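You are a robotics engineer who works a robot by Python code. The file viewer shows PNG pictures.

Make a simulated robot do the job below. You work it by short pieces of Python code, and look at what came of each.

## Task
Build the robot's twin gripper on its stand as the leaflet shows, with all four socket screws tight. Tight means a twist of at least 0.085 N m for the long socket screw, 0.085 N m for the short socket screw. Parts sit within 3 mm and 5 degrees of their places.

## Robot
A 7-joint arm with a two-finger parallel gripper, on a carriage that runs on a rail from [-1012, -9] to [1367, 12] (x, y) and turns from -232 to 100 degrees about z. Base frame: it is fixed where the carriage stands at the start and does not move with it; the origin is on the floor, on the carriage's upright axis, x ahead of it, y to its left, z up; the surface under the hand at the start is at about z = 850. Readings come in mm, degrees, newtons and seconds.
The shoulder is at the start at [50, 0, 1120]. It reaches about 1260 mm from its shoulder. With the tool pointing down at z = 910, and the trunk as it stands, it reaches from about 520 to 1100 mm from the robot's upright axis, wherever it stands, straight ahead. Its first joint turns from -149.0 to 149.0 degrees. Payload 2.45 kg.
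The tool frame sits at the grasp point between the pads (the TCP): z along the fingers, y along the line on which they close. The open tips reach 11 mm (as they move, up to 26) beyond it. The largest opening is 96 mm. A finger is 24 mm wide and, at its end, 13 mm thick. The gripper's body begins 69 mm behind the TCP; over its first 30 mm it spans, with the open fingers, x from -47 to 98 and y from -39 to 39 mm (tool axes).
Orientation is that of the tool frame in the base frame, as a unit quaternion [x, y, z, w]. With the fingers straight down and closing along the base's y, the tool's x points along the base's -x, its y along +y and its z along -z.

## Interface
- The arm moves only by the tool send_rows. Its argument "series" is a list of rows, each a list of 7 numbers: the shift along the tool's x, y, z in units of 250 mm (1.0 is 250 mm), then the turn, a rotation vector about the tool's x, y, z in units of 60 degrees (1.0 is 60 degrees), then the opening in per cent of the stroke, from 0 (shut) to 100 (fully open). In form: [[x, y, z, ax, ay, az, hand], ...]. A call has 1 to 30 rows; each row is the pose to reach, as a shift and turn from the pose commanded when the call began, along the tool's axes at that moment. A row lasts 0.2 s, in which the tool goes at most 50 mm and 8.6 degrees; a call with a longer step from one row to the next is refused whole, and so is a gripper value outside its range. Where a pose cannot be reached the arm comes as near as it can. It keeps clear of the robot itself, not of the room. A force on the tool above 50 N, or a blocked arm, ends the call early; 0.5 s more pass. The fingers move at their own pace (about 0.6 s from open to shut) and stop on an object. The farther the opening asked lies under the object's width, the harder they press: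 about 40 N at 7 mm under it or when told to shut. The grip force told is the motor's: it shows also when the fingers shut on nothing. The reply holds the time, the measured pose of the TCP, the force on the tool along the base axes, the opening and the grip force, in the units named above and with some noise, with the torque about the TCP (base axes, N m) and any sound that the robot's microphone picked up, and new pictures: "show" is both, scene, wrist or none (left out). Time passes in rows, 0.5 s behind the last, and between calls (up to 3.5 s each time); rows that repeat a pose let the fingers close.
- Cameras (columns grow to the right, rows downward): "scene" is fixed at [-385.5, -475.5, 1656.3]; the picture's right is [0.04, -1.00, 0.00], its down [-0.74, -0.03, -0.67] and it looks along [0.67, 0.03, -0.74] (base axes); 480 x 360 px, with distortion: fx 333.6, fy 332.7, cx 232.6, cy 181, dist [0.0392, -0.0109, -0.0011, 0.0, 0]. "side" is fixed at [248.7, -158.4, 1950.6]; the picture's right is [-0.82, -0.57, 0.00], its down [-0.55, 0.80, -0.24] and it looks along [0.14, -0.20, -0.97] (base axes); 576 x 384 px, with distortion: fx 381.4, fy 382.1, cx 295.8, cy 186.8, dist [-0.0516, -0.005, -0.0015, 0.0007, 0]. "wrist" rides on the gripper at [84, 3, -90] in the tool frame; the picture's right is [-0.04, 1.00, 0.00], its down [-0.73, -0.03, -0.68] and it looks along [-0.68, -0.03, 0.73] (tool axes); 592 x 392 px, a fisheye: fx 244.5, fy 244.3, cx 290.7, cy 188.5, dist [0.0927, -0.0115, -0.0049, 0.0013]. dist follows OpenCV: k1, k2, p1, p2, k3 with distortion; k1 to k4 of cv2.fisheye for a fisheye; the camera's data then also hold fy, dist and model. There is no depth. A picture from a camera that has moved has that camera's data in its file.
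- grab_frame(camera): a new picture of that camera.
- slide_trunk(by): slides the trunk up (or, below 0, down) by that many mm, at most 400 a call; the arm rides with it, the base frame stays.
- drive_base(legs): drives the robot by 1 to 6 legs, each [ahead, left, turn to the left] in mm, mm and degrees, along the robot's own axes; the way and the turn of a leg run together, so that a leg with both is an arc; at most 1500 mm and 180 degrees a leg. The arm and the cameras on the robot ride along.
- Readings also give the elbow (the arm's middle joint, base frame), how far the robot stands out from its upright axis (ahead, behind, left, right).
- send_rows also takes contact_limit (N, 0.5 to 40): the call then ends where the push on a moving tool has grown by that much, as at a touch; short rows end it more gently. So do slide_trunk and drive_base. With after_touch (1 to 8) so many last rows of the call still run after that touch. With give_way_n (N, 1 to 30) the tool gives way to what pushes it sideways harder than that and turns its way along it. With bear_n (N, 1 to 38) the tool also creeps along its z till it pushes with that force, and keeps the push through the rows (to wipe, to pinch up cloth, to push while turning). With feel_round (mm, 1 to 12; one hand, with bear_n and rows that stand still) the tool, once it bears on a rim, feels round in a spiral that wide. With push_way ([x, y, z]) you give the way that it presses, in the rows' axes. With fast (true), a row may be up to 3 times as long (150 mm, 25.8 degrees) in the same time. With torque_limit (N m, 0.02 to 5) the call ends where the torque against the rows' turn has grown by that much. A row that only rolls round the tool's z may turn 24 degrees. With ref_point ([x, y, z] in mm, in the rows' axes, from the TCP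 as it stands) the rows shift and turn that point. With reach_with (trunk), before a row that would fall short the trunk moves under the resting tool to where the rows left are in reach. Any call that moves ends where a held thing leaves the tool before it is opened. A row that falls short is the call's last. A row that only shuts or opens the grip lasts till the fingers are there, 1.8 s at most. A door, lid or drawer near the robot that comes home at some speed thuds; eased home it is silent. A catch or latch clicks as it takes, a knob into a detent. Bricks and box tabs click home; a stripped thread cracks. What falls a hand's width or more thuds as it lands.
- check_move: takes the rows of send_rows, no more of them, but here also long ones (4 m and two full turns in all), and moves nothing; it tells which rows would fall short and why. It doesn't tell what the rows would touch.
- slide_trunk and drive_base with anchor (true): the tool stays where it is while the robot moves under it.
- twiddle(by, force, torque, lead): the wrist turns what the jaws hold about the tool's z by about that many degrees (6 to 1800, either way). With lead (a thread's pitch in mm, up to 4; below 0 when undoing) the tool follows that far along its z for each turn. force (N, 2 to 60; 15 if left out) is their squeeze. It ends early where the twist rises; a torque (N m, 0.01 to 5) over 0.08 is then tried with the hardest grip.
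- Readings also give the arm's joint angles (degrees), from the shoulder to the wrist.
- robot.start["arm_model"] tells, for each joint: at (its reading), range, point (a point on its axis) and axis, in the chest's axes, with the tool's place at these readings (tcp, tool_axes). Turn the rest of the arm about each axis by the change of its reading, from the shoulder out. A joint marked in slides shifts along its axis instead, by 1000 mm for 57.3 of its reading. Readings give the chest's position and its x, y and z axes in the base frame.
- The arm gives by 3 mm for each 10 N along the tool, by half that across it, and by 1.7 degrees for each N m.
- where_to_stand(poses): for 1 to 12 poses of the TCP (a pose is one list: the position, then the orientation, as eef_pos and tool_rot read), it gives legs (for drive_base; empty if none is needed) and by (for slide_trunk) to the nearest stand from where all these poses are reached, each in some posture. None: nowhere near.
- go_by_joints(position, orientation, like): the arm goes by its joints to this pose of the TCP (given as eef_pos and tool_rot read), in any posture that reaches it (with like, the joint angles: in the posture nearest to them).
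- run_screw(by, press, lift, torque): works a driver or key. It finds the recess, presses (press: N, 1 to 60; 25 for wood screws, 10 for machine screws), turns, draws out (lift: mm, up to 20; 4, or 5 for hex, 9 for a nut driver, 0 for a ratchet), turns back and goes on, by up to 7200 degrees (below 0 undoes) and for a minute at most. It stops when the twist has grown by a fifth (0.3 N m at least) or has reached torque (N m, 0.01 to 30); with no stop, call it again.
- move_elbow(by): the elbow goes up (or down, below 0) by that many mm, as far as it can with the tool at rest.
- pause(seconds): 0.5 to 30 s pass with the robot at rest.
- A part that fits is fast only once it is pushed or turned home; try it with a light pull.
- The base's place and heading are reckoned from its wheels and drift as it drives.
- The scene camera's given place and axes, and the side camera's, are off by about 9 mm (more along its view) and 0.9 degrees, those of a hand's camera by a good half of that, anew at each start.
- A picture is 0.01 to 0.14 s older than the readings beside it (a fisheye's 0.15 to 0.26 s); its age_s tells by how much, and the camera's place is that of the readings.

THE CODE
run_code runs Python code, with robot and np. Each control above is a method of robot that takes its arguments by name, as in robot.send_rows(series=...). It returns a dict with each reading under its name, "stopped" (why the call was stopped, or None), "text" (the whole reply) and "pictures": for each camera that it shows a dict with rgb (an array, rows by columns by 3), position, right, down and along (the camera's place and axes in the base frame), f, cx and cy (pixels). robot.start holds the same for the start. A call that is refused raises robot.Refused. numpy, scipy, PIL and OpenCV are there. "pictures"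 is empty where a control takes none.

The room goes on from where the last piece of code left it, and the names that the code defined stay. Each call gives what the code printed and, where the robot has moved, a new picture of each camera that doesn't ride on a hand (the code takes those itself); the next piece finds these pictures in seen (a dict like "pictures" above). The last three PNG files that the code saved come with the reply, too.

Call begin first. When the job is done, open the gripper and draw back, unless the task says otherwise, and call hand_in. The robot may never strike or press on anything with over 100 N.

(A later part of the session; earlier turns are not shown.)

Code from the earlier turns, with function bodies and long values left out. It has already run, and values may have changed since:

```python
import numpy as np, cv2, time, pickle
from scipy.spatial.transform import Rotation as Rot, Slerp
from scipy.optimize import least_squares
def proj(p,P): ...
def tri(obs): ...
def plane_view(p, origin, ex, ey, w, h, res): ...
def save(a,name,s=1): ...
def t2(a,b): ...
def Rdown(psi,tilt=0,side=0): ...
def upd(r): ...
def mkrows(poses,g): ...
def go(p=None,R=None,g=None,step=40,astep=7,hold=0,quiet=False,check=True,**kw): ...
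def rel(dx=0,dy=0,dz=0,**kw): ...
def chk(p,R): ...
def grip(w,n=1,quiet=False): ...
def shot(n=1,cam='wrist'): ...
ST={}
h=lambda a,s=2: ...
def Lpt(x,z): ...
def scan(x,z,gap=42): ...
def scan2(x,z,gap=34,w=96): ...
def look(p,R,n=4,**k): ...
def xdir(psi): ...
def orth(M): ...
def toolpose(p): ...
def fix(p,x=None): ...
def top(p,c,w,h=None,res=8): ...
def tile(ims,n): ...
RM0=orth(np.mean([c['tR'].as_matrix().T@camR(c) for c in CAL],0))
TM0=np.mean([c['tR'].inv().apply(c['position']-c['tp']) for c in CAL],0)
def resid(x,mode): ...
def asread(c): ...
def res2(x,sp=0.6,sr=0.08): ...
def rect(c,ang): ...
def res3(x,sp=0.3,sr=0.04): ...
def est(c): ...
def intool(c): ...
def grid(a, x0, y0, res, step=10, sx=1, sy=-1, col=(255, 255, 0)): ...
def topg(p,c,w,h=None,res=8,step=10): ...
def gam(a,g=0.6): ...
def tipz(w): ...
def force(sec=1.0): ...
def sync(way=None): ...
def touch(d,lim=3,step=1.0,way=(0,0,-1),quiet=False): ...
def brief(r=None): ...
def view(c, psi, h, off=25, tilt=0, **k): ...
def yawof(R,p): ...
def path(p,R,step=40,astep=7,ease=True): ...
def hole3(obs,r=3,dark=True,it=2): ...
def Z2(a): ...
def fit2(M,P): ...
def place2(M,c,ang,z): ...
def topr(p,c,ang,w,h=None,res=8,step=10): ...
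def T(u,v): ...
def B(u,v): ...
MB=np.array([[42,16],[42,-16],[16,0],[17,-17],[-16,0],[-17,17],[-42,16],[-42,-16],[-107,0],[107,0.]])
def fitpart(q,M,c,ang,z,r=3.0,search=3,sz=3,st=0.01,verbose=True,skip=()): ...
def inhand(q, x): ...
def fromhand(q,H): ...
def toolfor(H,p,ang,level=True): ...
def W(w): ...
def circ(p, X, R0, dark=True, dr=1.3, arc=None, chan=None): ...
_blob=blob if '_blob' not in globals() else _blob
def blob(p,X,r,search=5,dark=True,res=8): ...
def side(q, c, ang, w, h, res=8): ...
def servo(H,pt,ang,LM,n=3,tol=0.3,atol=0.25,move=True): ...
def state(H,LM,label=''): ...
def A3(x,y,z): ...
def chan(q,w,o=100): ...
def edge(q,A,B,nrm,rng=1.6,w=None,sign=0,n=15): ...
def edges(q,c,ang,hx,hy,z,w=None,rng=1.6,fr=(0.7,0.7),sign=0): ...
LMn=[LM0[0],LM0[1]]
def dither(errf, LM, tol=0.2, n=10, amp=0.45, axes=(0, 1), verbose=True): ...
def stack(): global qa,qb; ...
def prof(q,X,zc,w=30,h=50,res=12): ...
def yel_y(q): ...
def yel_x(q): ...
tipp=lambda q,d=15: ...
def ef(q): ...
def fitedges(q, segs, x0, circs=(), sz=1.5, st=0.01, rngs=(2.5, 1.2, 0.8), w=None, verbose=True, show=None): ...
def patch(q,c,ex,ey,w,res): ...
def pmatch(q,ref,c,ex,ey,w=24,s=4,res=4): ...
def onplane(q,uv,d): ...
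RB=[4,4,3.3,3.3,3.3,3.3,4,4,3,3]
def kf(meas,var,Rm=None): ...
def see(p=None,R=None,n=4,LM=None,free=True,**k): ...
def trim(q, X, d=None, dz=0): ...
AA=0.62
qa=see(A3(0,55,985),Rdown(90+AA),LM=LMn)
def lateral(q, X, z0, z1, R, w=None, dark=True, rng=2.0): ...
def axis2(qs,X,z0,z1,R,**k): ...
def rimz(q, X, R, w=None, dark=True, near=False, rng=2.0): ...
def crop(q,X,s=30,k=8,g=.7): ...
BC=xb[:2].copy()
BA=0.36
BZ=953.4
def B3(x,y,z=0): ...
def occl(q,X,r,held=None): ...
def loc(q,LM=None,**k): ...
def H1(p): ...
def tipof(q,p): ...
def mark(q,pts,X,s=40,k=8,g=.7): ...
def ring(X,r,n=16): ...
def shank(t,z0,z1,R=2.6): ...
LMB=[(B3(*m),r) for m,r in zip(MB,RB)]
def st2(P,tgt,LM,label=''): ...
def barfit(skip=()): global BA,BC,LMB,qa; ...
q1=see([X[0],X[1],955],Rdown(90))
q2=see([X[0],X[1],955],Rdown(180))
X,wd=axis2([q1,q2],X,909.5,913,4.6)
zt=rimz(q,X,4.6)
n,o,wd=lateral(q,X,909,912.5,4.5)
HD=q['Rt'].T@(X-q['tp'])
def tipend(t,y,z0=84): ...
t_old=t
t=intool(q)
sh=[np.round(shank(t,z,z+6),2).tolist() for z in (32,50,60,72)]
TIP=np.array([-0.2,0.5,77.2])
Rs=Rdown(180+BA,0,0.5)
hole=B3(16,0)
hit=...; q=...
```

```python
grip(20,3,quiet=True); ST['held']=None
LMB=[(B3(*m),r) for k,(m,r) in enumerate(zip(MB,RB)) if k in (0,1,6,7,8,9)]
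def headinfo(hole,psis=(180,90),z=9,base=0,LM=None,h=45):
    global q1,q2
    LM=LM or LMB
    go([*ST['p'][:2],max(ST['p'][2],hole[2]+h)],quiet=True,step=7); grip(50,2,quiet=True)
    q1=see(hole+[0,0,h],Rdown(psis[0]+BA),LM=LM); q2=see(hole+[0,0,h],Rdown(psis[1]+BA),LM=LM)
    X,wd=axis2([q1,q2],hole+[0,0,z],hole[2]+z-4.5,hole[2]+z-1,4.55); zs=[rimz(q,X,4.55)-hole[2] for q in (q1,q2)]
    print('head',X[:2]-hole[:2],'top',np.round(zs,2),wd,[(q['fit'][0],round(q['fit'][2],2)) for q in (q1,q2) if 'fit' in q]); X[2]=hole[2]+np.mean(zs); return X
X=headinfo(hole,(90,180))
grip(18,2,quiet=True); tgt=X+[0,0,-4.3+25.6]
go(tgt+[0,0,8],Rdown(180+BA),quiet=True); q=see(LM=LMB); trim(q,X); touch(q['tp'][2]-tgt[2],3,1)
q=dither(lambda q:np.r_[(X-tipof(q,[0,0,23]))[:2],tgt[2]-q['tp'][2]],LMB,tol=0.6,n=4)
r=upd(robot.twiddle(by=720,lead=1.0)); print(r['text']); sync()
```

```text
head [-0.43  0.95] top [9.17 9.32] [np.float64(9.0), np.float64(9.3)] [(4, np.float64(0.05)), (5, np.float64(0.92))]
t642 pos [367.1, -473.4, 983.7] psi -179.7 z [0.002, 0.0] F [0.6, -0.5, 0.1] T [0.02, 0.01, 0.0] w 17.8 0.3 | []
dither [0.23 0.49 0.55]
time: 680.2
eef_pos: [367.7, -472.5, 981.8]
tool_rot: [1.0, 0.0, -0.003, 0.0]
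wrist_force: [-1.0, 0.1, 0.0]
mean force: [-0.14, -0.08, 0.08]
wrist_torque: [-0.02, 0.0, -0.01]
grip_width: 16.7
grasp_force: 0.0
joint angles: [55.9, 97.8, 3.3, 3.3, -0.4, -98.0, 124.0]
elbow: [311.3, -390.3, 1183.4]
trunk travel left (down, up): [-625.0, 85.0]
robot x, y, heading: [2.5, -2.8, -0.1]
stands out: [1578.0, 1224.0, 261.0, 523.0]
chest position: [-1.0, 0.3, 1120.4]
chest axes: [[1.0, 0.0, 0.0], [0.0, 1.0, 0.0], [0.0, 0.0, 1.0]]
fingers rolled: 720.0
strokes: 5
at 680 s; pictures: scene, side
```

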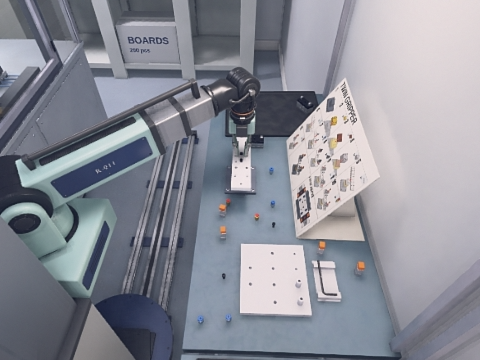

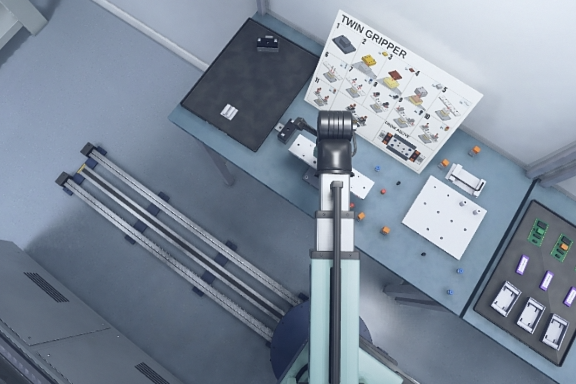

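```python
LMB=[(B3(*m),r) for k,(m,r) in enumerate(zip(MB,RB)) if k in (0,1,6,7)]
X=headinfo(hole,(0,90),z=7.5)
save(np.hstack([crop(q1,X,45),crop(q2,X,45)]),'a.png')
```

```text
head [-0.39  0.95] top [7.25 7.33] [np.float64(9.3), np.float64(9.15)] [(4, np.float64(0.07)), (2, np.float64(0.06))]
at 688 s; pictures: scene, side, a.png
```

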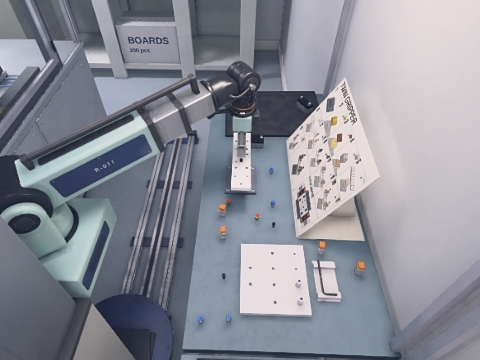

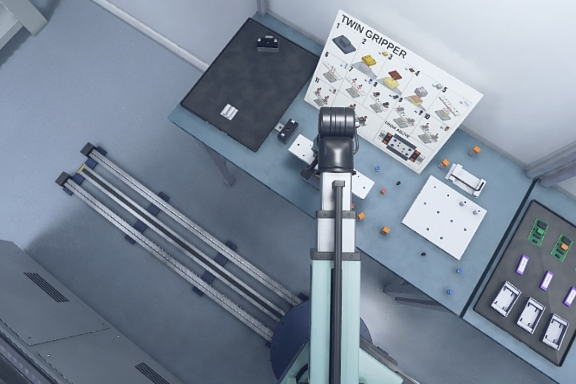

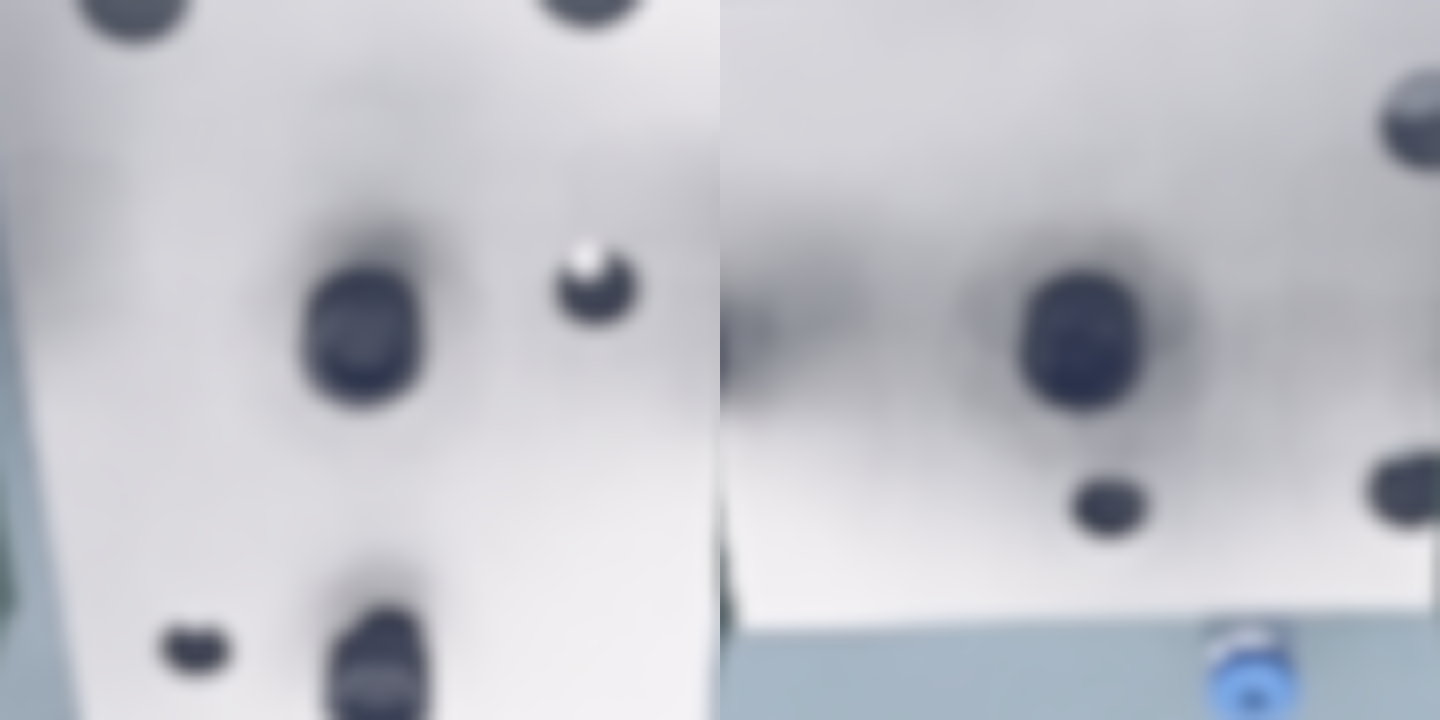

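```python
XL2=X.copy()
def seat_on(X,LM,depth=4.3,psi=180,w=18):
    grip(w,2,quiet=True); tgt=X+[0,0,-depth+25.6]
    go([tgt[0],tgt[1],max(ST['p'][2],tgt[2]+10)],Rdown(psi+BA),quiet=True); q=see(tgt+[0,0,9],LM=LM); trim(q,X); touch(q['tp'][2]-tgt[2],3,1)
    return dither(lambda q:np.r_[(X-tipof(q,[0,0,23]))[:2],tgt[2]-q['tp'][2]],LM,tol=0.6,n=4)
def extra(r): return [l for l in r['text'].split('\n') if not l.startswith(('time','tool_rot','joint angles','elbow','trunk travel','robot x','stands out','chest','joints allow'))]
hole=B3(-16,0); XL1=headinfo(hole,(90,180),z=9.3)
q=seat_on(XL1,LMB)
r=upd(robot.twiddle(by=1620,lead=1.0,torque=0.14)); print(extra(r)); sync()
XL1=headinfo(hole,(90,180),z=6.3)
save(np.hstack([crop(q1,XL1,45),crop(q2,XL1,45)]),'a.png')
```

```text
head [-0.38  0.88] top [9.38 9.47] [np.float64(9.3), np.float64(9.25)] [(2, np.float64(0.09)), (4, np.float64(0.03))]
t699 pos [337.5, -474.8, 985.5] psi -179.7 z [-0.002, -0.002] F [1.0, -0.4, 0.3] T [0.02, 0.01, 0.01] w 17.7 0.1 | []
dither [-0.72  1.19 -0.93]
dither [ 0.22 -0.68 -0.31]
dither [ 0.12  0.37 -1.21]
['eef_pos: [336.0, -471.8, 982.1]', 'wrist_force: [0.2, -0.2, 0.6]', 'mean force: [0.0, 0.03, 0.07]', 'wrist_torque: [0.01, -0.02, 0.03]', 'grip_width: 15.4', 'grasp_force: 0.1', 'fingers rolled: 1290.0', 'strokes: 8']
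head [-0.42  0.86] top [5.7  5.96] [np.float64(9.3), np.float64(9.0)] [(2, np.float64(0.43)), (4, np.float64(0.1))]
at 779 s; pictures: scene, side, a.png
```

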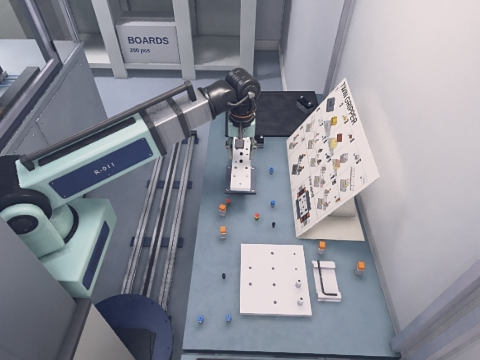

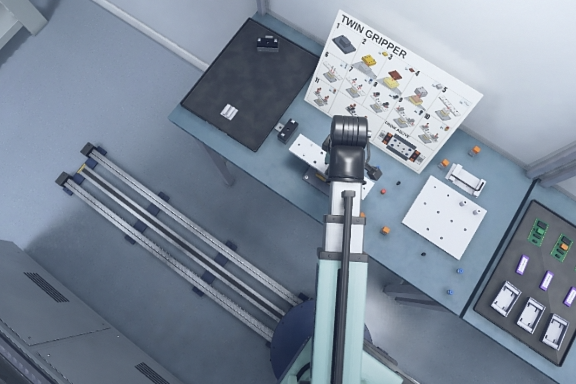

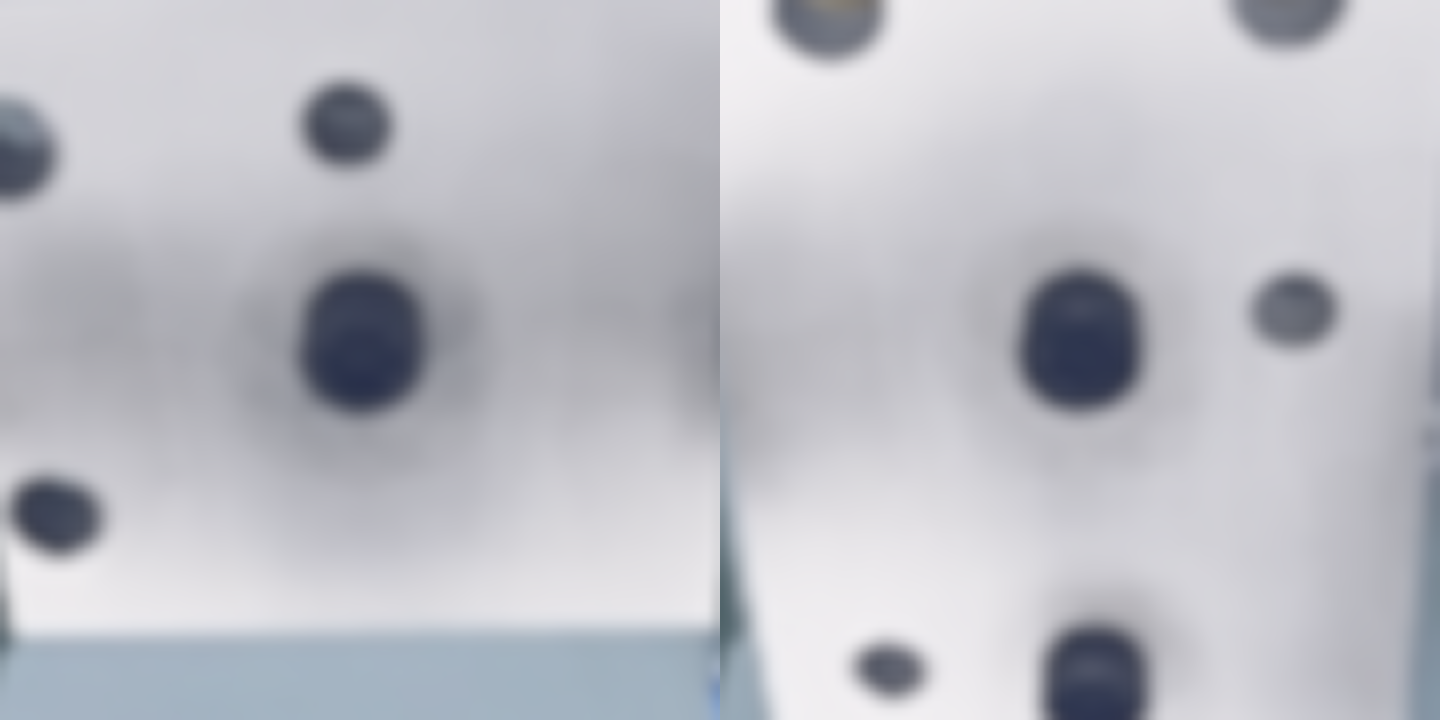

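```python
print(r['stopped'],[k for k in r])
barfit(skip=(2,3,4,5)); LMB=[(B3(*m),r_) for k,(m,r_) in enumerate(zip(MB,RB)) if k in (0,1,6,7)]
hole=B3(16,0); XL2=headinfo(hole,(90,180),z=7.3)
q=seat_on(XL2,LMB)
r=upd(robot.twiddle(by=900,lead=1.0,torque=0.14)); print(r['text'],r['stopped']); sync()
XL2=headinfo(hole,(90,180),z=6.0)
```

```text
None ['stopped', 'text', 'time', 'eef_pos', 'tool_rot', 'wrist_force', 'mean force', 'wrist_torque', 'grip_width', 'grasp_force', 'joint angles', 'elbow', 'trunk travel left (down, up)', 'robot x, y, heading', 'stands out', 'chest position', 'chest axes', 'fingers rolled', 'strokes', 'pictures']
part [ 352.14 -472.69  953.51   -0.3    -0.07    0.08] n 4 rms px 0.02
bar moved [-0.28 -0.5 ] -0.6579060578730913 yellow x -0.27500000000000024
head [-0.35  0.93] top [7.38 7.22] [np.float64(9.3), np.float64(9.3)] [(2, np.float64(0.03)), (4, np.float64(1.07))]
t794 pos [366.1, -471.9, 988.7] psi 179.9 z [0.004, -0.002] F [0.0, -0.2, -0.2] T [-0.03, -0.02, -0.02] w 18.5 0.1 | []
dither [-0.24  0.49 -1.02]
time: 797.0
eef_pos: [366.5, -472.7, 988.0]
tool_rot: [0.001, 1.0, -0.001, 0.002]
wrist_force: [-1.4, 0.6, -0.5]
mean force: [-0.08, 0.11, -0.01]
wrist_torque: [0.0, 0.01, 0.03]
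grip_width: 0.1
grasp_force: 29.4
joint angles: [56.2, 98.5, 3.3, 3.3, 0.2, -98.4, -56.0]
elbow: [308.3, -389.0, 1191.1]
trunk travel left (down, up): [-625.0, 85.0]
robot x, y, heading: [2.5, -2.8, -0.1]
stands out: [1578.0, 1224.0, 261.0, 524.0]
chest position: [-1.0, 0.3, 1120.4]
chest axes: [[1.0, 0.0, 0.0], [0.0, 1.0, 0.0], [0.0, 0.0, 1.0]]
fingers rolled: 0.0
strokes: 0
stopped: the jaws are shut, and hold nothing the jaws are shut, and hold nothing
head [-0.39  0.89] top [7.1  7.36] [np.float64(9.35), np.float64(9.3)] [(2, np.float64(0.06)), (4, np.float64(1.06))]
at 807 s; pictures: scene, side
```

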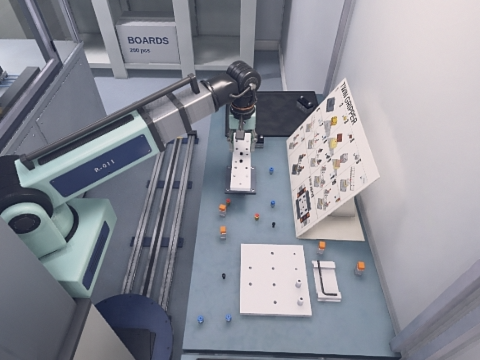

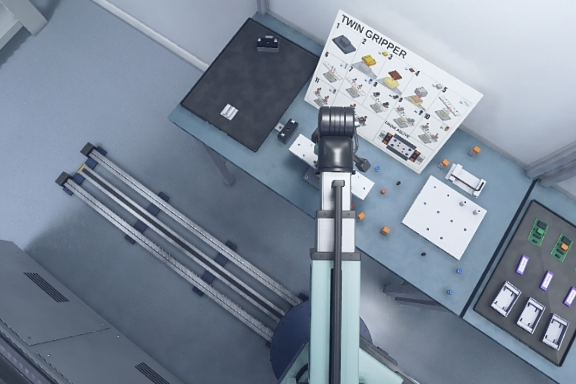

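```python
lib19=r'''
def findhole(q,X,r):
    X=np.array(X,float)
    if r<2.5:
        Y,uv,g=_blob(q,X,r,search=2.5); return (Y if np.linalg.norm(Y-X)<2.25 and g>2 else None)
    best=None
    for Y0 in (X,_blob(q,X,r,search=2.5)[0]):
        Y,R,e=circ(q,Y0,r,dr=1.6); Y,R,e=circ(q,Y,r,dr=0.5)
        if e<0.12 and abs(R-r)<0.45 and np.linalg.norm(Y-X)<3.5 and (best is None or e<best[1]): best=(Y,e)
    return None if best is None else best[0]
def _loc(q,LM,sr=0.04,sp=0.8):
    ob=[]
    for X,r in LM:
        uv=proj(q,X)[0]
        if not(14<uv[0]<578 and 12<uv[1]<290): continue
        Y=findhole(q,X,r)
        if Y is not None: ob.append((X,proj(q,Y)[0]))
    tp,Rt=toolpose(q)
    def mk(x):
        R2=Rot.from_rotvec(np.radians(x[3:])).as_matrix()@Rt; z=dict(q); z['raw']=(tp+x[:3]+R2@TM0,R2@RM0); return fix(z)
    while ob:
        f=lambda x:np.r_[(proj(mk(x),[o[0] for o in ob])-[o[1] for o in ob]).ravel()/0.1,x[:3]/sp,x[3:]/sr]
        s=least_squares(f,np.zeros(6),loss='soft_l1',f_scale=2); e=np.linalg.norm(s.fun[:-6].reshape(-1,2),axis=1)*.1
        if e.max()>0.5 and len(ob)>2: ob.pop(int(e.argmax())); continue
        if e.max()>0.5 or np.linalg.norm(s.x[:3])>3: break
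        z=mk(s.x); z['fit']=(len(ob),s.x,np.sqrt(np.mean(e**2)/2)); return z
    z=dict(q); z['fit']=(0,np.zeros(6),0); return z
'''
open('lib19.py','w').write(lib19); exec(lib19)
z=loc(est(q2),LMB); print(z['fit'])
XL2[2]=BZ+7.3
q=seat_on(XL2,LMB); print(q['fit'],q['tp'][2]-BZ,ST['mp'][2]-BZ)
r=upd(robot.twiddle(by=900,lead=1.0,torque=0.14)); print(extra(r),r['stopped']); sync()
XL2=headinfo(hole,(90,180),z=6.0)
```

```text
(4, array([-0.07,  0.18,  0.4 , -0.  ,  0.  ,  0.03]), np.float64(0.036449874787246504))
t813 pos [366.2, -471.8, 981.1] psi 179.9 z [-0.002, -0.002] F [-0.6, -0.7, 0.1] T [0.02, -0.03, -0.02] w 17.9 0.1 | []
dither [0.   0.19 0.96]
(2, array([ 0.95,  0.18,  0.07, -0.  , -0.  ,  0.02]), np.float64(0.0630957525332524)) 27.637836514436458 27.600000000000023
['eef_pos: [368.0, -472.6, 980.5]', 'wrist_force: [-1.2, -0.1, 0.2]', 'mean force: [-0.19, 0.31, 0.23]', 'wrist_torque: [0.0, 0.01, -0.02]', 'grip_width: 15.5', 'grasp_force: 0.0', 'fingers rolled: 724.0', 'strokes: 6', 'stopped: the twist at the wrist rose to the torque asked for'] the twist at the wrist rose to the torque asked for
head [-0.43  0.88] top [5.58 5.66] [np.float64(9.35), np.float64(9.2)] [(2, np.float64(0.07)), (4, np.float64(0.08))]
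at 869 s; pictures: scene, side
```

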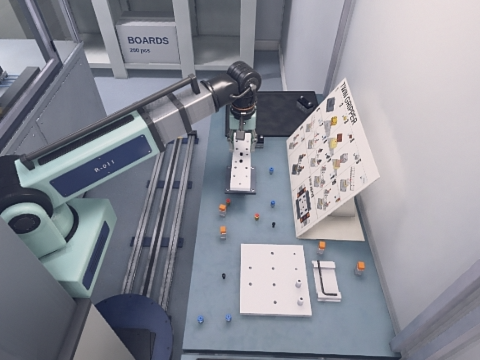

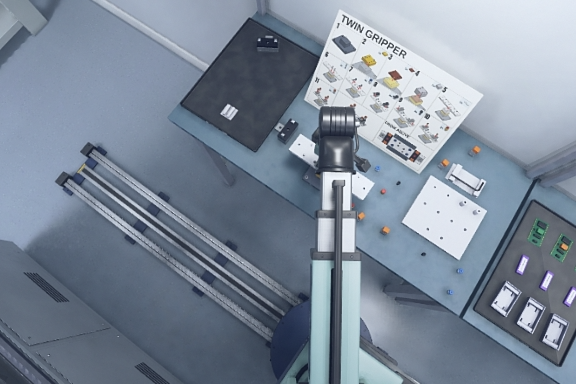

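```python
lib20=r'''
def wrench(n=6):
    T=[];F=[]
    for i in range(n):
        r=upd(robot.pause(seconds=0.5)); T.append(r['wrist_torque']); F.append(r['mean force'])
    return np.mean(F,0),np.mean(T,0)
def roll(deg,pivot=None,step=8,**kw):
    # turn clockwise (seen from above) about the upright through pivot
    n=max(1,int(np.ceil(abs(deg)/step))); p0,R0=ST['p'].copy(),ST['R']; c=p0 if pivot is None else np.array(pivot,float); ps=[]
    dz=kw.pop('dz',0)
    for i in range(1,n+1):
        Z=Rot.from_euler('z',-deg*i/n,degrees=True); ps.append((c+Z.apply(p0-c)+[0,0,dz*i/n],Z*R0))
    r=upd(robot.send_rows(series=mkrows(ps,ST['g']),**kw))
    if r['stopped']: sync()
    else: ST['p'],ST['R']=ps[-1]
    return r
def psi_now(): M=ST['mR'].as_matrix(); return np.degrees(np.arctan2(M[1,0],M[0,0]))
def twist_test(goal=0.13,step=1.5,nmax=14,pivot=None,lever=None):
    F0,T0=wrench(8); grip(0,3,quiet=True); F,T=wrench(4); print('gripped w',ST['r']['grip_width'],ST['r']['grasp_force'],'F',F-F0,'Tz %.3f'%(T-T0)[2])
    for i in range(nmax):
        roll(step,pivot); F,T=wrench(5); F=F-F0; T=T-T0; tz=T[2]
        if lever is not None: l=ST['mR'].apply(lever)/1000; tz-=l[0]*F[1]-l[1]*F[0]
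        print('turned %.1f'%(step*(i+1)),'psi %.1f'%psi_now(),'Tz %.3f'%tz,'F',F)
        if tz>=goal: break
    return tz
'''
open('lib20.py','w').write(lib20); exec(lib20)
hole=B3(-16,0); XL1=headinfo(hole,(90,180),z=6.0); XL1[2]=max(XL1[2],BZ+6.0)
q=seat_on(XL1,LMB,depth=4.0); print(q['fit'][0],q['tp'][2]-BZ)
r=upd(robot.twiddle(by=400,lead=1.0,torque=0.14)); print(extra(r)); sync()
q=see(LM=LMB,free=False); print(tipof(q,[0,0,25.6])-XL1,psi_now())
```

```text
head [-0.48  0.92] top [6.   5.83] [np.float64(9.35), np.float64(9.3)] [(2, np.float64(0.04)), (4, np.float64(0.09))]
t883 pos [335.4, -472.4, 980.3] psi 179.5 z [0.004, 0.002] F [-0.1, 0.6, -0.8] T [-0.01, -0.01, 0.03] w 17.6 0.0 | []
dither [-1.07  0.4   0.08]
dither [0.74 0.46 0.11]
dither [-0.27 -0.62  0.23]
dither [0.59 0.42 0.74]
dither end [-0.63 -0.48  0.12]
2 27.478285893852217
['eef_pos: [336.2, -472.9, 982.0]', 'wrist_force: [0.2, -0.1, -0.2]', 'mean force: [-0.22, -0.46, 0.28]', 'wrist_torque: [0.01, 0.0, -0.06]', 'grip_width: 15.0', 'grasp_force: 0.0', 'fingers rolled: 207.0', 'strokes: 6', 'stopped: the twist at the wrist rose to the torque asked for']
[ 0.47  2.01 -3.48] 124.20552232634347
at 926 s; pictures: scene, side
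```

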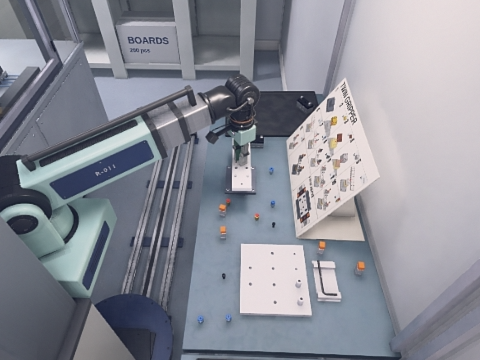

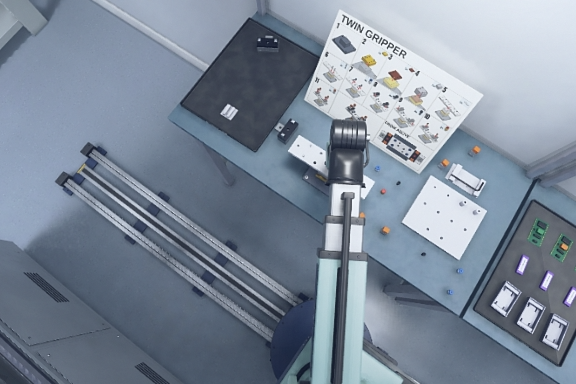

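```python
rel(dz=20,quiet=True,step=7)
barfit(skip=(2,3,4,5)); LMB=[(B3(*m),r_) for k,(m,r_) in enumerate(zip(MB,RB)) if k in (0,1,6,7)]
XL1=B3(-16.43,0.9,6.0); XL2=B3(15.57,0.9,6.0)
q=seat_on(XL1,LMB,depth=4.3); print(q['fit'][0],q['tp'][2]-BZ)
tz=twist_test(0.13,1.5,10); grip(18,3,quiet=True); rel(dz=15,quiet=True,step=7)
```

```text
part [ 352.08 -472.27  953.41    1.75    0.     -0.1 ] n 4 rms px 0.02
bar moved [-0.06  0.42] 2.055183548391293 yellow x -1.0500000000000007
t939 pos [335.0, -472.2, 982.2] psi -178.4 z [-0.002, 0.004] F [0.7, -0.1, -0.1] T [-0.01, 0.01, 0.02] w 17.4 0.2 | []
dither [ 0.22  0.15 -0.02]
2 27.323126480399424
gripped w 8.8 40.2 F [0.03 0.65 0.86] Tz 0.010
turned 1.5 psi -179.7 Tz 0.037 F [-0.27  0.2   2.83]
turned 3.0 psi 179.0 Tz 0.039 F [0.2  0.46 2.84]
turned 4.5 psi 177.6 Tz 0.055 F [0.4  0.71 3.21]
turned 6.0 psi 176.2 Tz 0.047 F [-0.01  2.49  3.18]
turned 7.5 psi 174.2 Tz 0.055 F [-0.02  0.    2.96]
turned 9.0 psi 172.7 Tz 0.043 F [-0.09  0.36  2.88]
turned 10.5 psi 171.2 Tz 0.045 F [-0.27 -0.05 -0.07]
turned 12.0 psi 169.8 Tz 0.045 F [-0.02  2.58  2.7 ]
turned 13.5 psi 168.6 Tz 0.061 F [-0.03  2.49  0.29]
turned 15.0 psi 166.9 Tz 0.061 F [-2.08  2.76  0.48]
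at 980 s; pictures: scene, side
```

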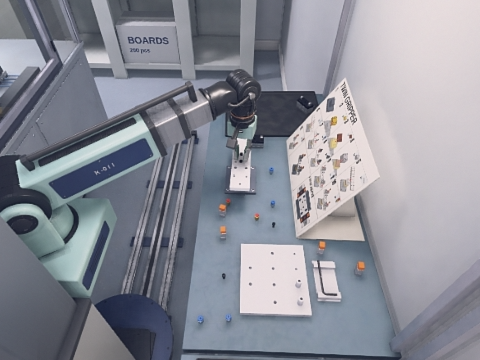

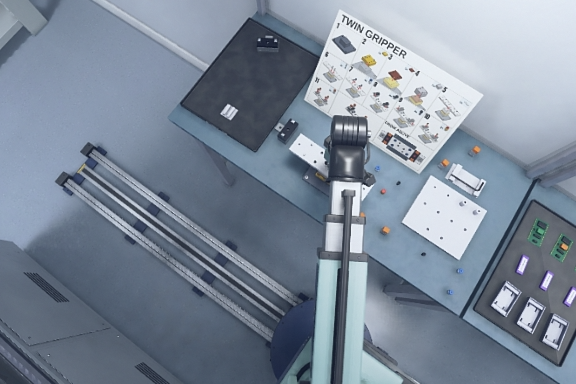

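```python
barfit(skip=(2,3,4,5)); LMB=[(B3(*m),r_) for k,(m,r_) in enumerate(zip(MB,RB)) if k in (0,1,6,7)]
XL1=B3(-16.43,0.9,6.0); XL2=B3(15.57,0.9,6.0)
q=seat_on(XL1,LMB,depth=4.5); print(q['fit'][0],q['tp'][2]-BZ)
F0,T0=wrench(8); grip(0,3)
for lim,deg,step in [(0.09,30,1.5),(0.12,30,1.5),(0.12,30,1.5)]:
    a0=psi_now(); r=roll(deg,step=step,torque_limit=lim); print(lim,'turned',(a0-psi_now()+180)%360-180,r['stopped'],r['wrist_torque'],r['wrist_force'])
    print([round(upd(robot.pause(seconds=0.5))['wrist_torque'][2]-T0[2],2) for _ in range(8)])
    if r['stopped']: break
```

```text
part [ 351.87 -472.39  953.4    -1.32    0.05   -0.05] n 4 rms px 0.01
bar moved [-0.2  -0.13] -3.0669624228796613 yellow x -0.2250000000000002
t992 pos [335.8, -471.2, 983.0] psi 178.7 z [0.006, -0.002] F [-0.1, -0.2, -0.4] T [0.02, 0.05, 0.0] w 18.1 0.1 | []
dither [-0.24 -0.25 -2.52]
2 29.62164433300495
t998 pos [335.7, -471.3, 983.4] psi 178.5 z [0.006, -0.002] F [0.8, -0.2, 1.6] T [-0.02, 0.0, -0.06] w 9.2 39.5 | ['mean force: [0.18, 0.11, 0.86]']
0.09 turned 29.47265525155214 None [0.01, 0.0, 0.02] [0.7, 0.3, 11.7]
[np.float64(0.01), np.float64(0.0), np.float64(-0.02), np.float64(-0.04), np.float64(0.02), np.float64(-0.02), np.float64(-0.02), np.float64(-0.01)]
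0.12 turned 29.97940914580775 None [0.0, 0.0, 0.02] [1.3, -1.3, 8.7]
[np.float64(0.04), np.float64(-0.02), np.float64(-0.01), np.float64(0.0), np.float64(0.01), np.float64(-0.01), np.float64(-0.02), np.float64(0.0)]
0.12 turned 29.728521621131847 None [-0.03, 0.03, 0.04] [-2.5, 0.9, 8.7]
[np.float64(0.01), np.float64(0.02), np.float64(0.02), np.float64(0.0), np.float64(-0.01), np.float64(-0.01), np.float64(0.0), np.float64(0.0)]
at 1023 s; pictures: scene, side
```

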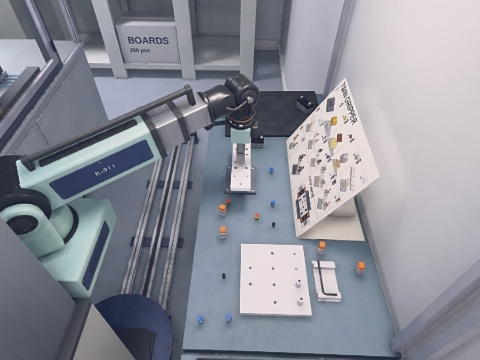

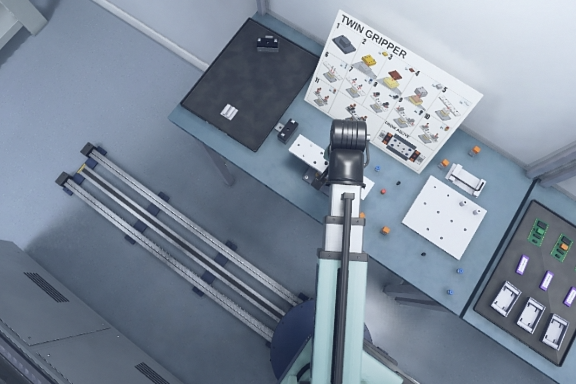

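```python
q=see(LM=LMB,free=False); a=crop(q,XL1,45); brief()
grip(18,3); q=see(LM=LMB,free=False); b=crop(q,XL1,45); print(tipof(q,[0,0,25.9])-XL1,q['fit'][0])
hit=touch(7,2.5,0.5); q=see(LM=LMB,free=False); print(hit,tipof(q,[0,0,25.9])-XL1,q['fit'][0])
rel(dz=1.0,hold=1); q=see(LM=LMB,free=False); print(tipof(q,[0,0,25.9])-XL1,force())
save(np.hstack([a,b]),'a.png')
```

```text
t1023 pos [334.2, -470.4, 985.8] psi 89.0 z [0.001, -0.007] F [-1.8, -0.2, 9.6] T [-0.04, 0.06, 0.04] w 0.1 33.7 | ['mean force: [-1.41, -0.59, 8.48]']
t1025 pos [334.1, -470.4, 986.0] psi 89.2 z [0.003, -0.006] F [-1.1, -1.0, 0.6] T [0.02, 0.02, -0.02] w 18.1 0.1 | ['mean force: [-0.17, -0.11, 0.45]']
[-1.06 -0.51  0.23] 1
t1027 pos [334.5, -470.7, 979.5] psi 89.2 z [0.003, -0.006] F [0.1, 0.4, 0.9] T [-0.01, 0.0, 0.01] w 18.1 0.0 | ["stopped in row 6: the force on the tool changed by as much as was asked; the commanded pose now lies on the row's line, as far along as the tool got"]
True [-0.71 -1.72 -5.35] 1
t1028 pos [336.8, -471.7, 980.5] psi 89.2 z [0.003, -0.006] F [0.0, 0.4, -0.3] T [0.01, 0.0, 0.01] w 18.1 0.1 | []
[ 0.41 -1.74 -4.67] [ 0.09  0.14 -0.06]
at 1030 s; pictures: scene, side, a.png
```

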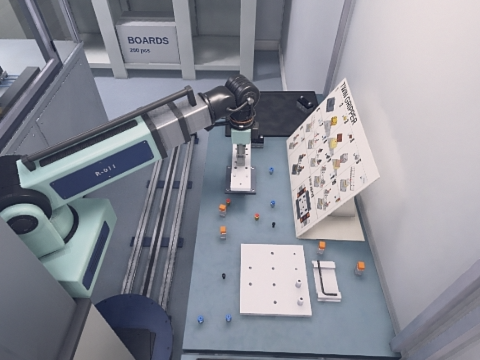

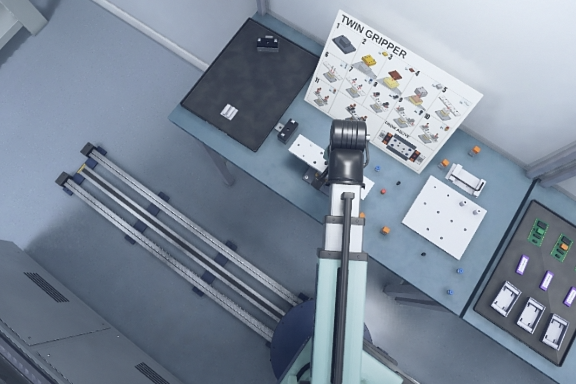

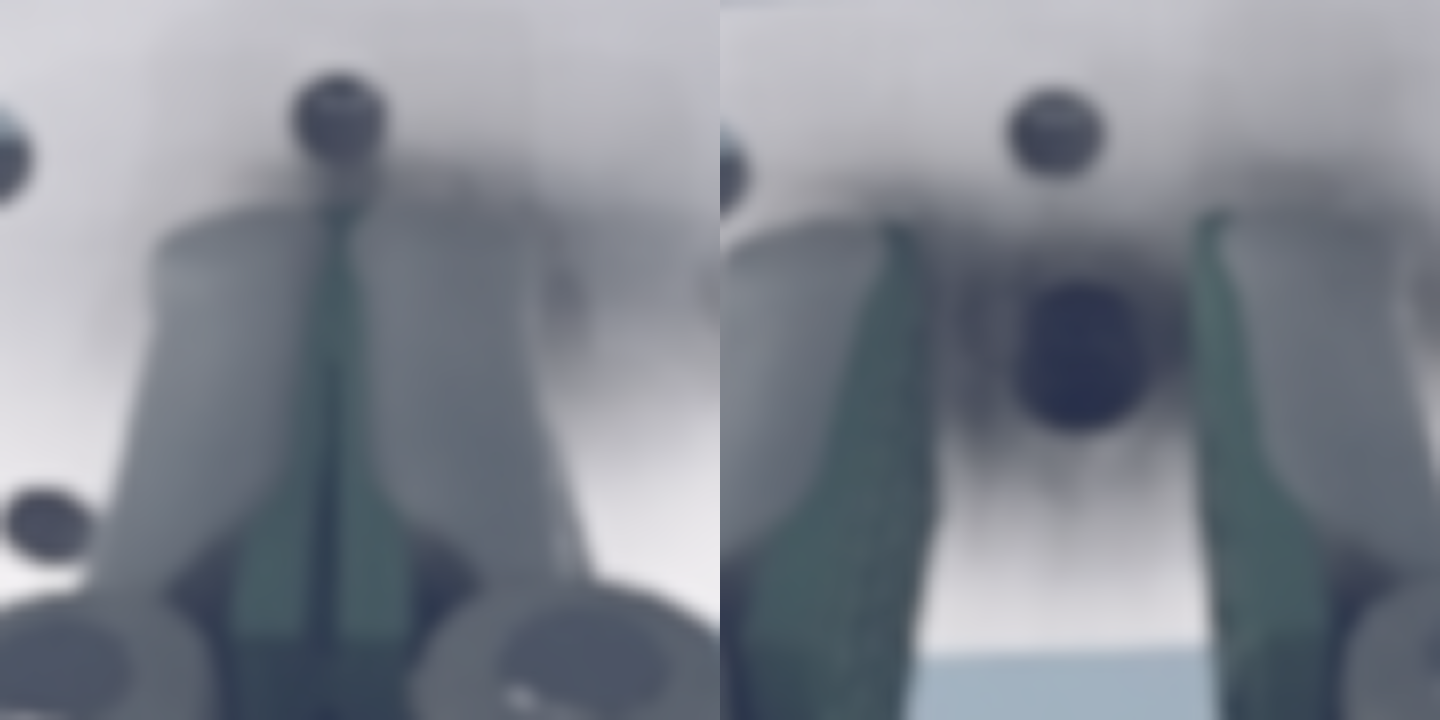

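```python
def headoff(q,X):
    # where the head is against the tool's axis, from this picture alone (its height is known)
    n,o,wd=lateral(q,X,X[2]-4,X[2]-1,4.7); Y=np.array(X,float); Y[:2]+=n*o
    d=Y[:2]-q['position'][:2]; L=np.linalg.norm(d); z=rimz(q,Y,4.7); Y[:2]+=d/L*(z-X[2])*L/(q['position'][2]-X[2])
    return Y-tipof(q,[0,0,q['tp'][2]-X[2]+2])-[0,0,2],wd
XL1v=XL1-[0,0,0.2]
print(headoff(q,XL1v))
rel(dx=-.3,dy=1.5,hold=1,quiet=True); q=see(LM=LMB,free=False); print(headoff(q,XL1v),tipof(q,[0,0,25.9])-XL1,force())
F0,T0=wrench(8); grip(0,3)
for lim,deg,step in [(0.09,20,1.5),(0.12,20,1.5)]:
    a0=psi_now(); r=roll(deg,step=step,torque_limit=lim); print(lim,'turned',(a0-psi_now()+180)%360-180,r['stopped'],r['wrist_torque'],r['wrist_force'],r['grip_width'])
    print([round(float(upd(robot.pause(seconds=0.5))['wrist_torque'][2]-T0[2]),2) for _ in range(8)])
    if r['stopped']: break
```

```text
(array([ 0.13,  0.94, -0.  ]), np.float64(8.200000000000001))
(array([ 0.47, -1.44, -0.  ]), np.float64(8.55)) [ 0.25  0.38 -4.32] [ 0.1  -0.03 -0.11]
t1037 pos [335.6, -470.0, 980.5] psi 89.2 z [0.003, -0.006] F [1.1, 0.2, 0.3] T [-0.02, -0.05, 0.05] w 9.9 40.3 | ['mean force: [-0.01, 0.11, 0.19]']
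0.09 turned 2.1064535643014892 stopped in row 3: the torque grew by the amount asked; the commanded pose is now the measured one [0.01, 0.0, -0.05] [0.1, 0.7, 0.7] 9.9
[-0.03, -0.02, 0.02, 0.05, 0.01, 0.05, 0.02, 0.05]
at 1042 s; pictures: scene, side
```

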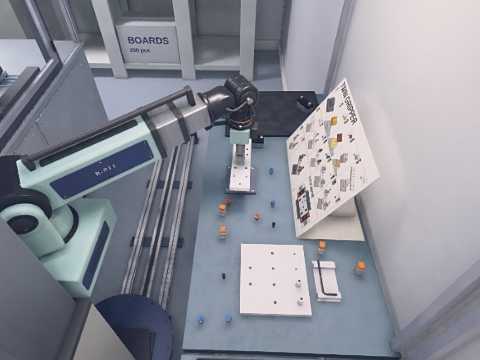

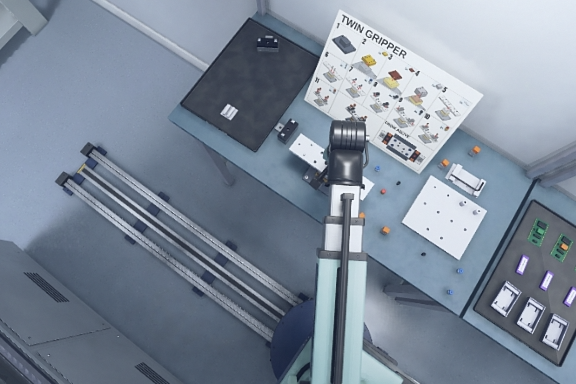

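```python
for i in range(10):
    roll(1.0); t1=ST['r']['wrist_torque'][2]; F,T=wrench(5); tz=(T-T0)[2]
    print('turned',i+1,'psi %.1f'%psi_now(),'first',t1,'Tz %.3f'%tz,'F',F-F0,ST['r']['grip_width'])
    if tz>0.125: break
```

```text
turned 1 psi 86.4 first 0.16 Tz 0.058 F [ 0.43 -0.09  0.08] 9.9
turned 2 psi 85.2 first 0.12 Tz 0.044 F [ 0.24 -0.12  0.19] 9.9
turned 3 psi 84.2 first 0.15 Tz 0.068 F [ 0.1  -0.02  0.04] 9.9
turned 4 psi 83.2 first 0.15 Tz 0.066 F [ 0.2  -2.48  0.15] 9.9
turned 5 psi 82.3 first 0.13 Tz 0.052 F [ 0.24 -0.6   0.11] 9.9
turned 6 psi 81.4 first 0.13 Tz 0.064 F [ 2.51 -0.07  0.  ] 9.9
turned 7 psi 80.5 first 0.14 Tz 0.066 F [ 2.67  0.02 -0.03] 9.9
turned 8 psi 79.1 first 0.11 Tz 0.056 F [0.93 0.29 0.08] 9.9
turned 9 psi 78.3 first 0.09 Tz 0.066 F [2.52 2.21 0.3 ] 9.9
turned 10 psi 77.2 first 0.15 Tz 0.068 F [2.72 0.51 0.13] 9.9
at 1073 s; pictures: scene, side
```

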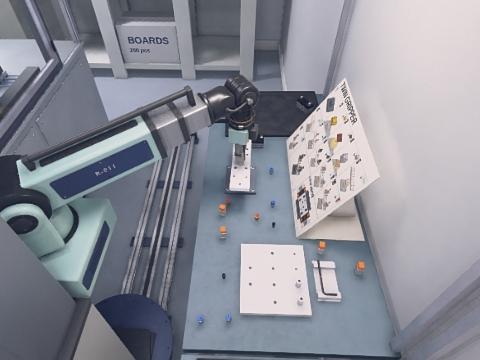

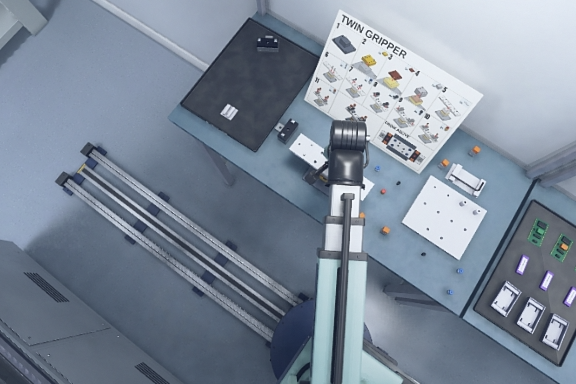

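```python
def limit_test(lims=(0.15,),deg=25,step=1.0,pivot=None):
    for lim in lims:
        grip(13,2,quiet=True); grip(0,3,quiet=True); w=ST['r']['grip_width']
        a0=psi_now(); r=roll(deg,pivot,step=step,torque_limit=lim); print('limit',lim,'w',w,r['grip_width'],'turned %.1f'%((a0-psi_now()+180)%360-180),r['stopped'],r['wrist_torque'],r['wrist_force'])
limit_test((0.15,0.15))
grip(18,3,quiet=True); rel(dz=16,quiet=True,step=7)
def seat_touch(X,LM,psi,w=18,up=1.0):
    grip(w,2,quiet=True); tgt=X+[0,0,21]
    go([tgt[0],tgt[1],max(ST['p'][2],tgt[2]+10)],Rdown(psi+BA),quiet=True); q=see(tgt+[0,0,9],LM=LM); trim(q,X); rel(dz=-5,quiet=True)
    hit=touch(10,2.5,0.5,quiet=True); rel(dz=up,hold=1,quiet=True)
    q=dither(lambda q:np.r_[(X-tipof(q,[0,0,23]))[:2],0],LM,tol=0.7,n=3); print('touched',hit,'tips under head top',X[2]-tipof(q,[0,0,25.9])[2],q['fit'][0],force()); return q
q=seat_touch(XL2,LMB,180)
limit_test((0.12,0.15,0.15))
grip(18,3,quiet=True); rel(dz=20,quiet=True,step=7)
```

```text
limit 0.15 w 9.9 9.6 turned 25.1 None [-0.03, -0.07, 0.03] [3.0, -1.0, 0.8]
limit 0.15 w 9.7 8.9 turned 19.7 stopped in row 21: the torque grew by the amount asked; the commanded pose is now the measured one [0.01, 0.01, -0.02] [1.7, -0.8, 0.1]
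dither [-0.02 -0.16  0.  ]
touched True tips under head top 5.02437953056517 0 [ 0.31 -0.03  0.32]
limit 0.12 w 8.9 8.9 turned 24.6 None [0.01, 0.01, 0.05] [-0.1, 0.4, -0.4]
limit 0.15 w 8.7 8.7 turned 25.0 None [0.0, 0.02, 0.07] [1.2, -0.4, 1.0]
limit 0.15 w 8.6 8.6 turned 8.0 stopped in row 10: the torque grew by the amount asked; the commanded pose is now the measured one [0.01, -0.02, -0.04] [0.1, 0.5, -0.4]
at 1139 s; pictures: scene, side
```

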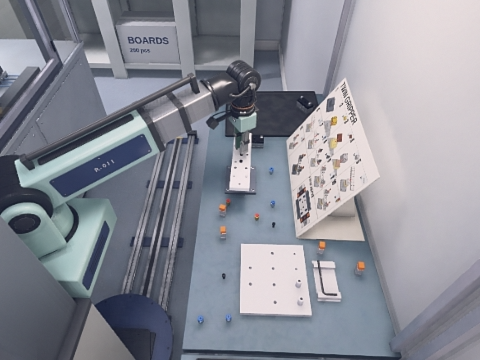

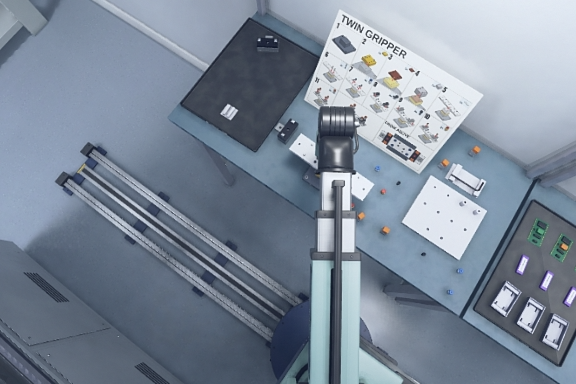

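```python
def step_test(n=12,step=1.0,pivot=None,T0=None,lever=None):
    ts=[];ws=[];Fs=[]
    for i in range(n):
        r=roll(step,pivot); tz=r['wrist_torque'][2]-(T0[2] if T0 is not None else 0); F=np.array(r['wrist_force'])
        if lever is not None: l=ST['mR'].apply(lever)/1000; tz-=l[0]*F[1]-l[1]*F[0]
        ts.append(tz); ws.append(r['grip_width']); Fs.append(F)
    print('Tz',np.round(ts,2),'mean of later %.3f'%np.mean(ts[3:]),'w',ws[0],ws[-1],'F',np.mean(Fs,0),'psi %.0f'%psi_now()); return np.mean(ts[3:])
q=seat_touch(XL2,LMB,150)
F0,T0=wrench(10); print(T0); grip(0,3)
for k in range(3):
    m=step_test(14,1.0,T0=T0)
    if m>0.15: break
grip(18,3,quiet=True); print(wrench(4)); rel(dz=20,quiet=True,step=7)
```

```text
dither [ 0.74 -1.1   0.  ]
dither [-0.33  0.83  0.  ]
dither [-0.29 -0.14  0.  ]
touched True tips under head top 4.044877486380869 3 [ 0.08 -0.4  -0.23]
[-0.   -0.    0.01]
t1156 pos [368.0, -472.7, 980.5] psi 148.8 z [0.001, 0.004] F [0.1, -0.6, -1.0] T [-0.03, 0.0, -0.01] w 10.0 40.3 | ['mean force: [-0.01, -0.23, 0.21]']
Tz [ 0.04  0.04  0.08  0.06  0.06  0.03  0.05  0.05  0.05  0.02  0.02  0.01 -0.02 -0.03] mean of later 0.027 w 10.0 9.4 F [-0.49  1.01  1.14] psi 135
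Tz [ 0.02 -0.04 -0.04 -0.03 -0.04 -0.04 -0.03 -0.03  0.01  0.05  0.06  0.04  0.09  0.08] mean of later 0.015 w 9.4 8.2 F [0.52 1.06 0.96] psi 121
Tz [0.1  0.09 0.08 0.05 0.1  0.09 0.06 0.06 0.09 0.09 0.07 0.09 0.1  0.08] mean of later 0.080 w 8.2 8.8 F [-0.19 -0.74  3.32] psi 107
(array([-0.14,  0.06, -0.2 ]), array([ 0.01,  0.02, -0.04]))
at 1185 s; pictures: scene, side
```

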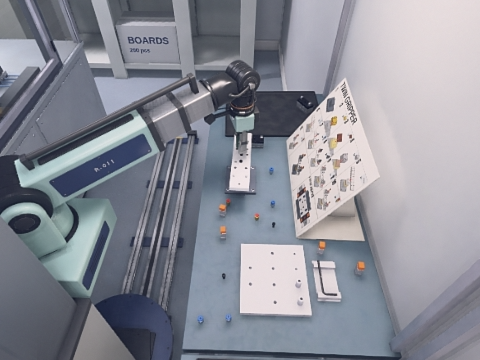

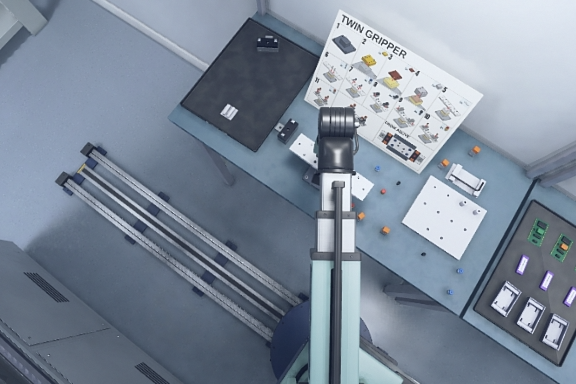

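```python
def topshot(X,psi=180):
    R=Rdown(psi,-30); grip(60,2,quiet=True); go([*ST['p'][:2],X[2]+50],quiet=True); return see(X+R.apply([14,0,-42]),R,n=10)
s0=topshot(XL2)
go(XL2+[0,0,50],Rdown(180),quiet=True)
q=seat_touch(XL2,LMB,180,up=0.8)
r=upd(robot.twiddle(by=180,torque=0.22,force=60)); print(extra(r)); sync()
rel(dz=20,quiet=True,step=7)
s1=topshot(XL2)
def con(a): 
    g=a.mean(2); lo=np.percentile(g,1); return np.repeat(np.clip((g-lo)*5,0,255)[...,None],3,2)
save(np.hstack([con(top(s,XL2,16,res=40)) for s in (s0,s1)]),'a.png')
```

```text
t1190 pos [373.2, -472.1, 1003.4] psi 160.5 z [-0.344, 0.113] F [-0.5, 1.2, -0.2] T [-0.04, 0.02, 0.01] w 59.9 0.1 | ['out of reach, approached as far as the arm can: row 13 (row 13: joint 6 at its end (1 is at the shoulder); short by 2.0 mm and 5.0 degrees)']
dither [-0.15 -0.57  0.  ]
touched True tips under head top 4.0782633906212595 2 [-0.17  0.42  0.12]
['eef_pos: [367.6, -472.4, 982.1]', 'wrist_force: [0.1, 0.9, 1.2]', 'mean force: [0.13, 0.08, 0.08]', 'wrist_torque: [-0.01, 0.03, 0.01]', 'grip_width: 14.9', 'grasp_force: 0.1', 'fingers rolled: 64.0', 'strokes: 2', 'stopped: the twist at the wrist rose to the torque asked for']
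at 1221 s; pictures: scene, side, a.png
```

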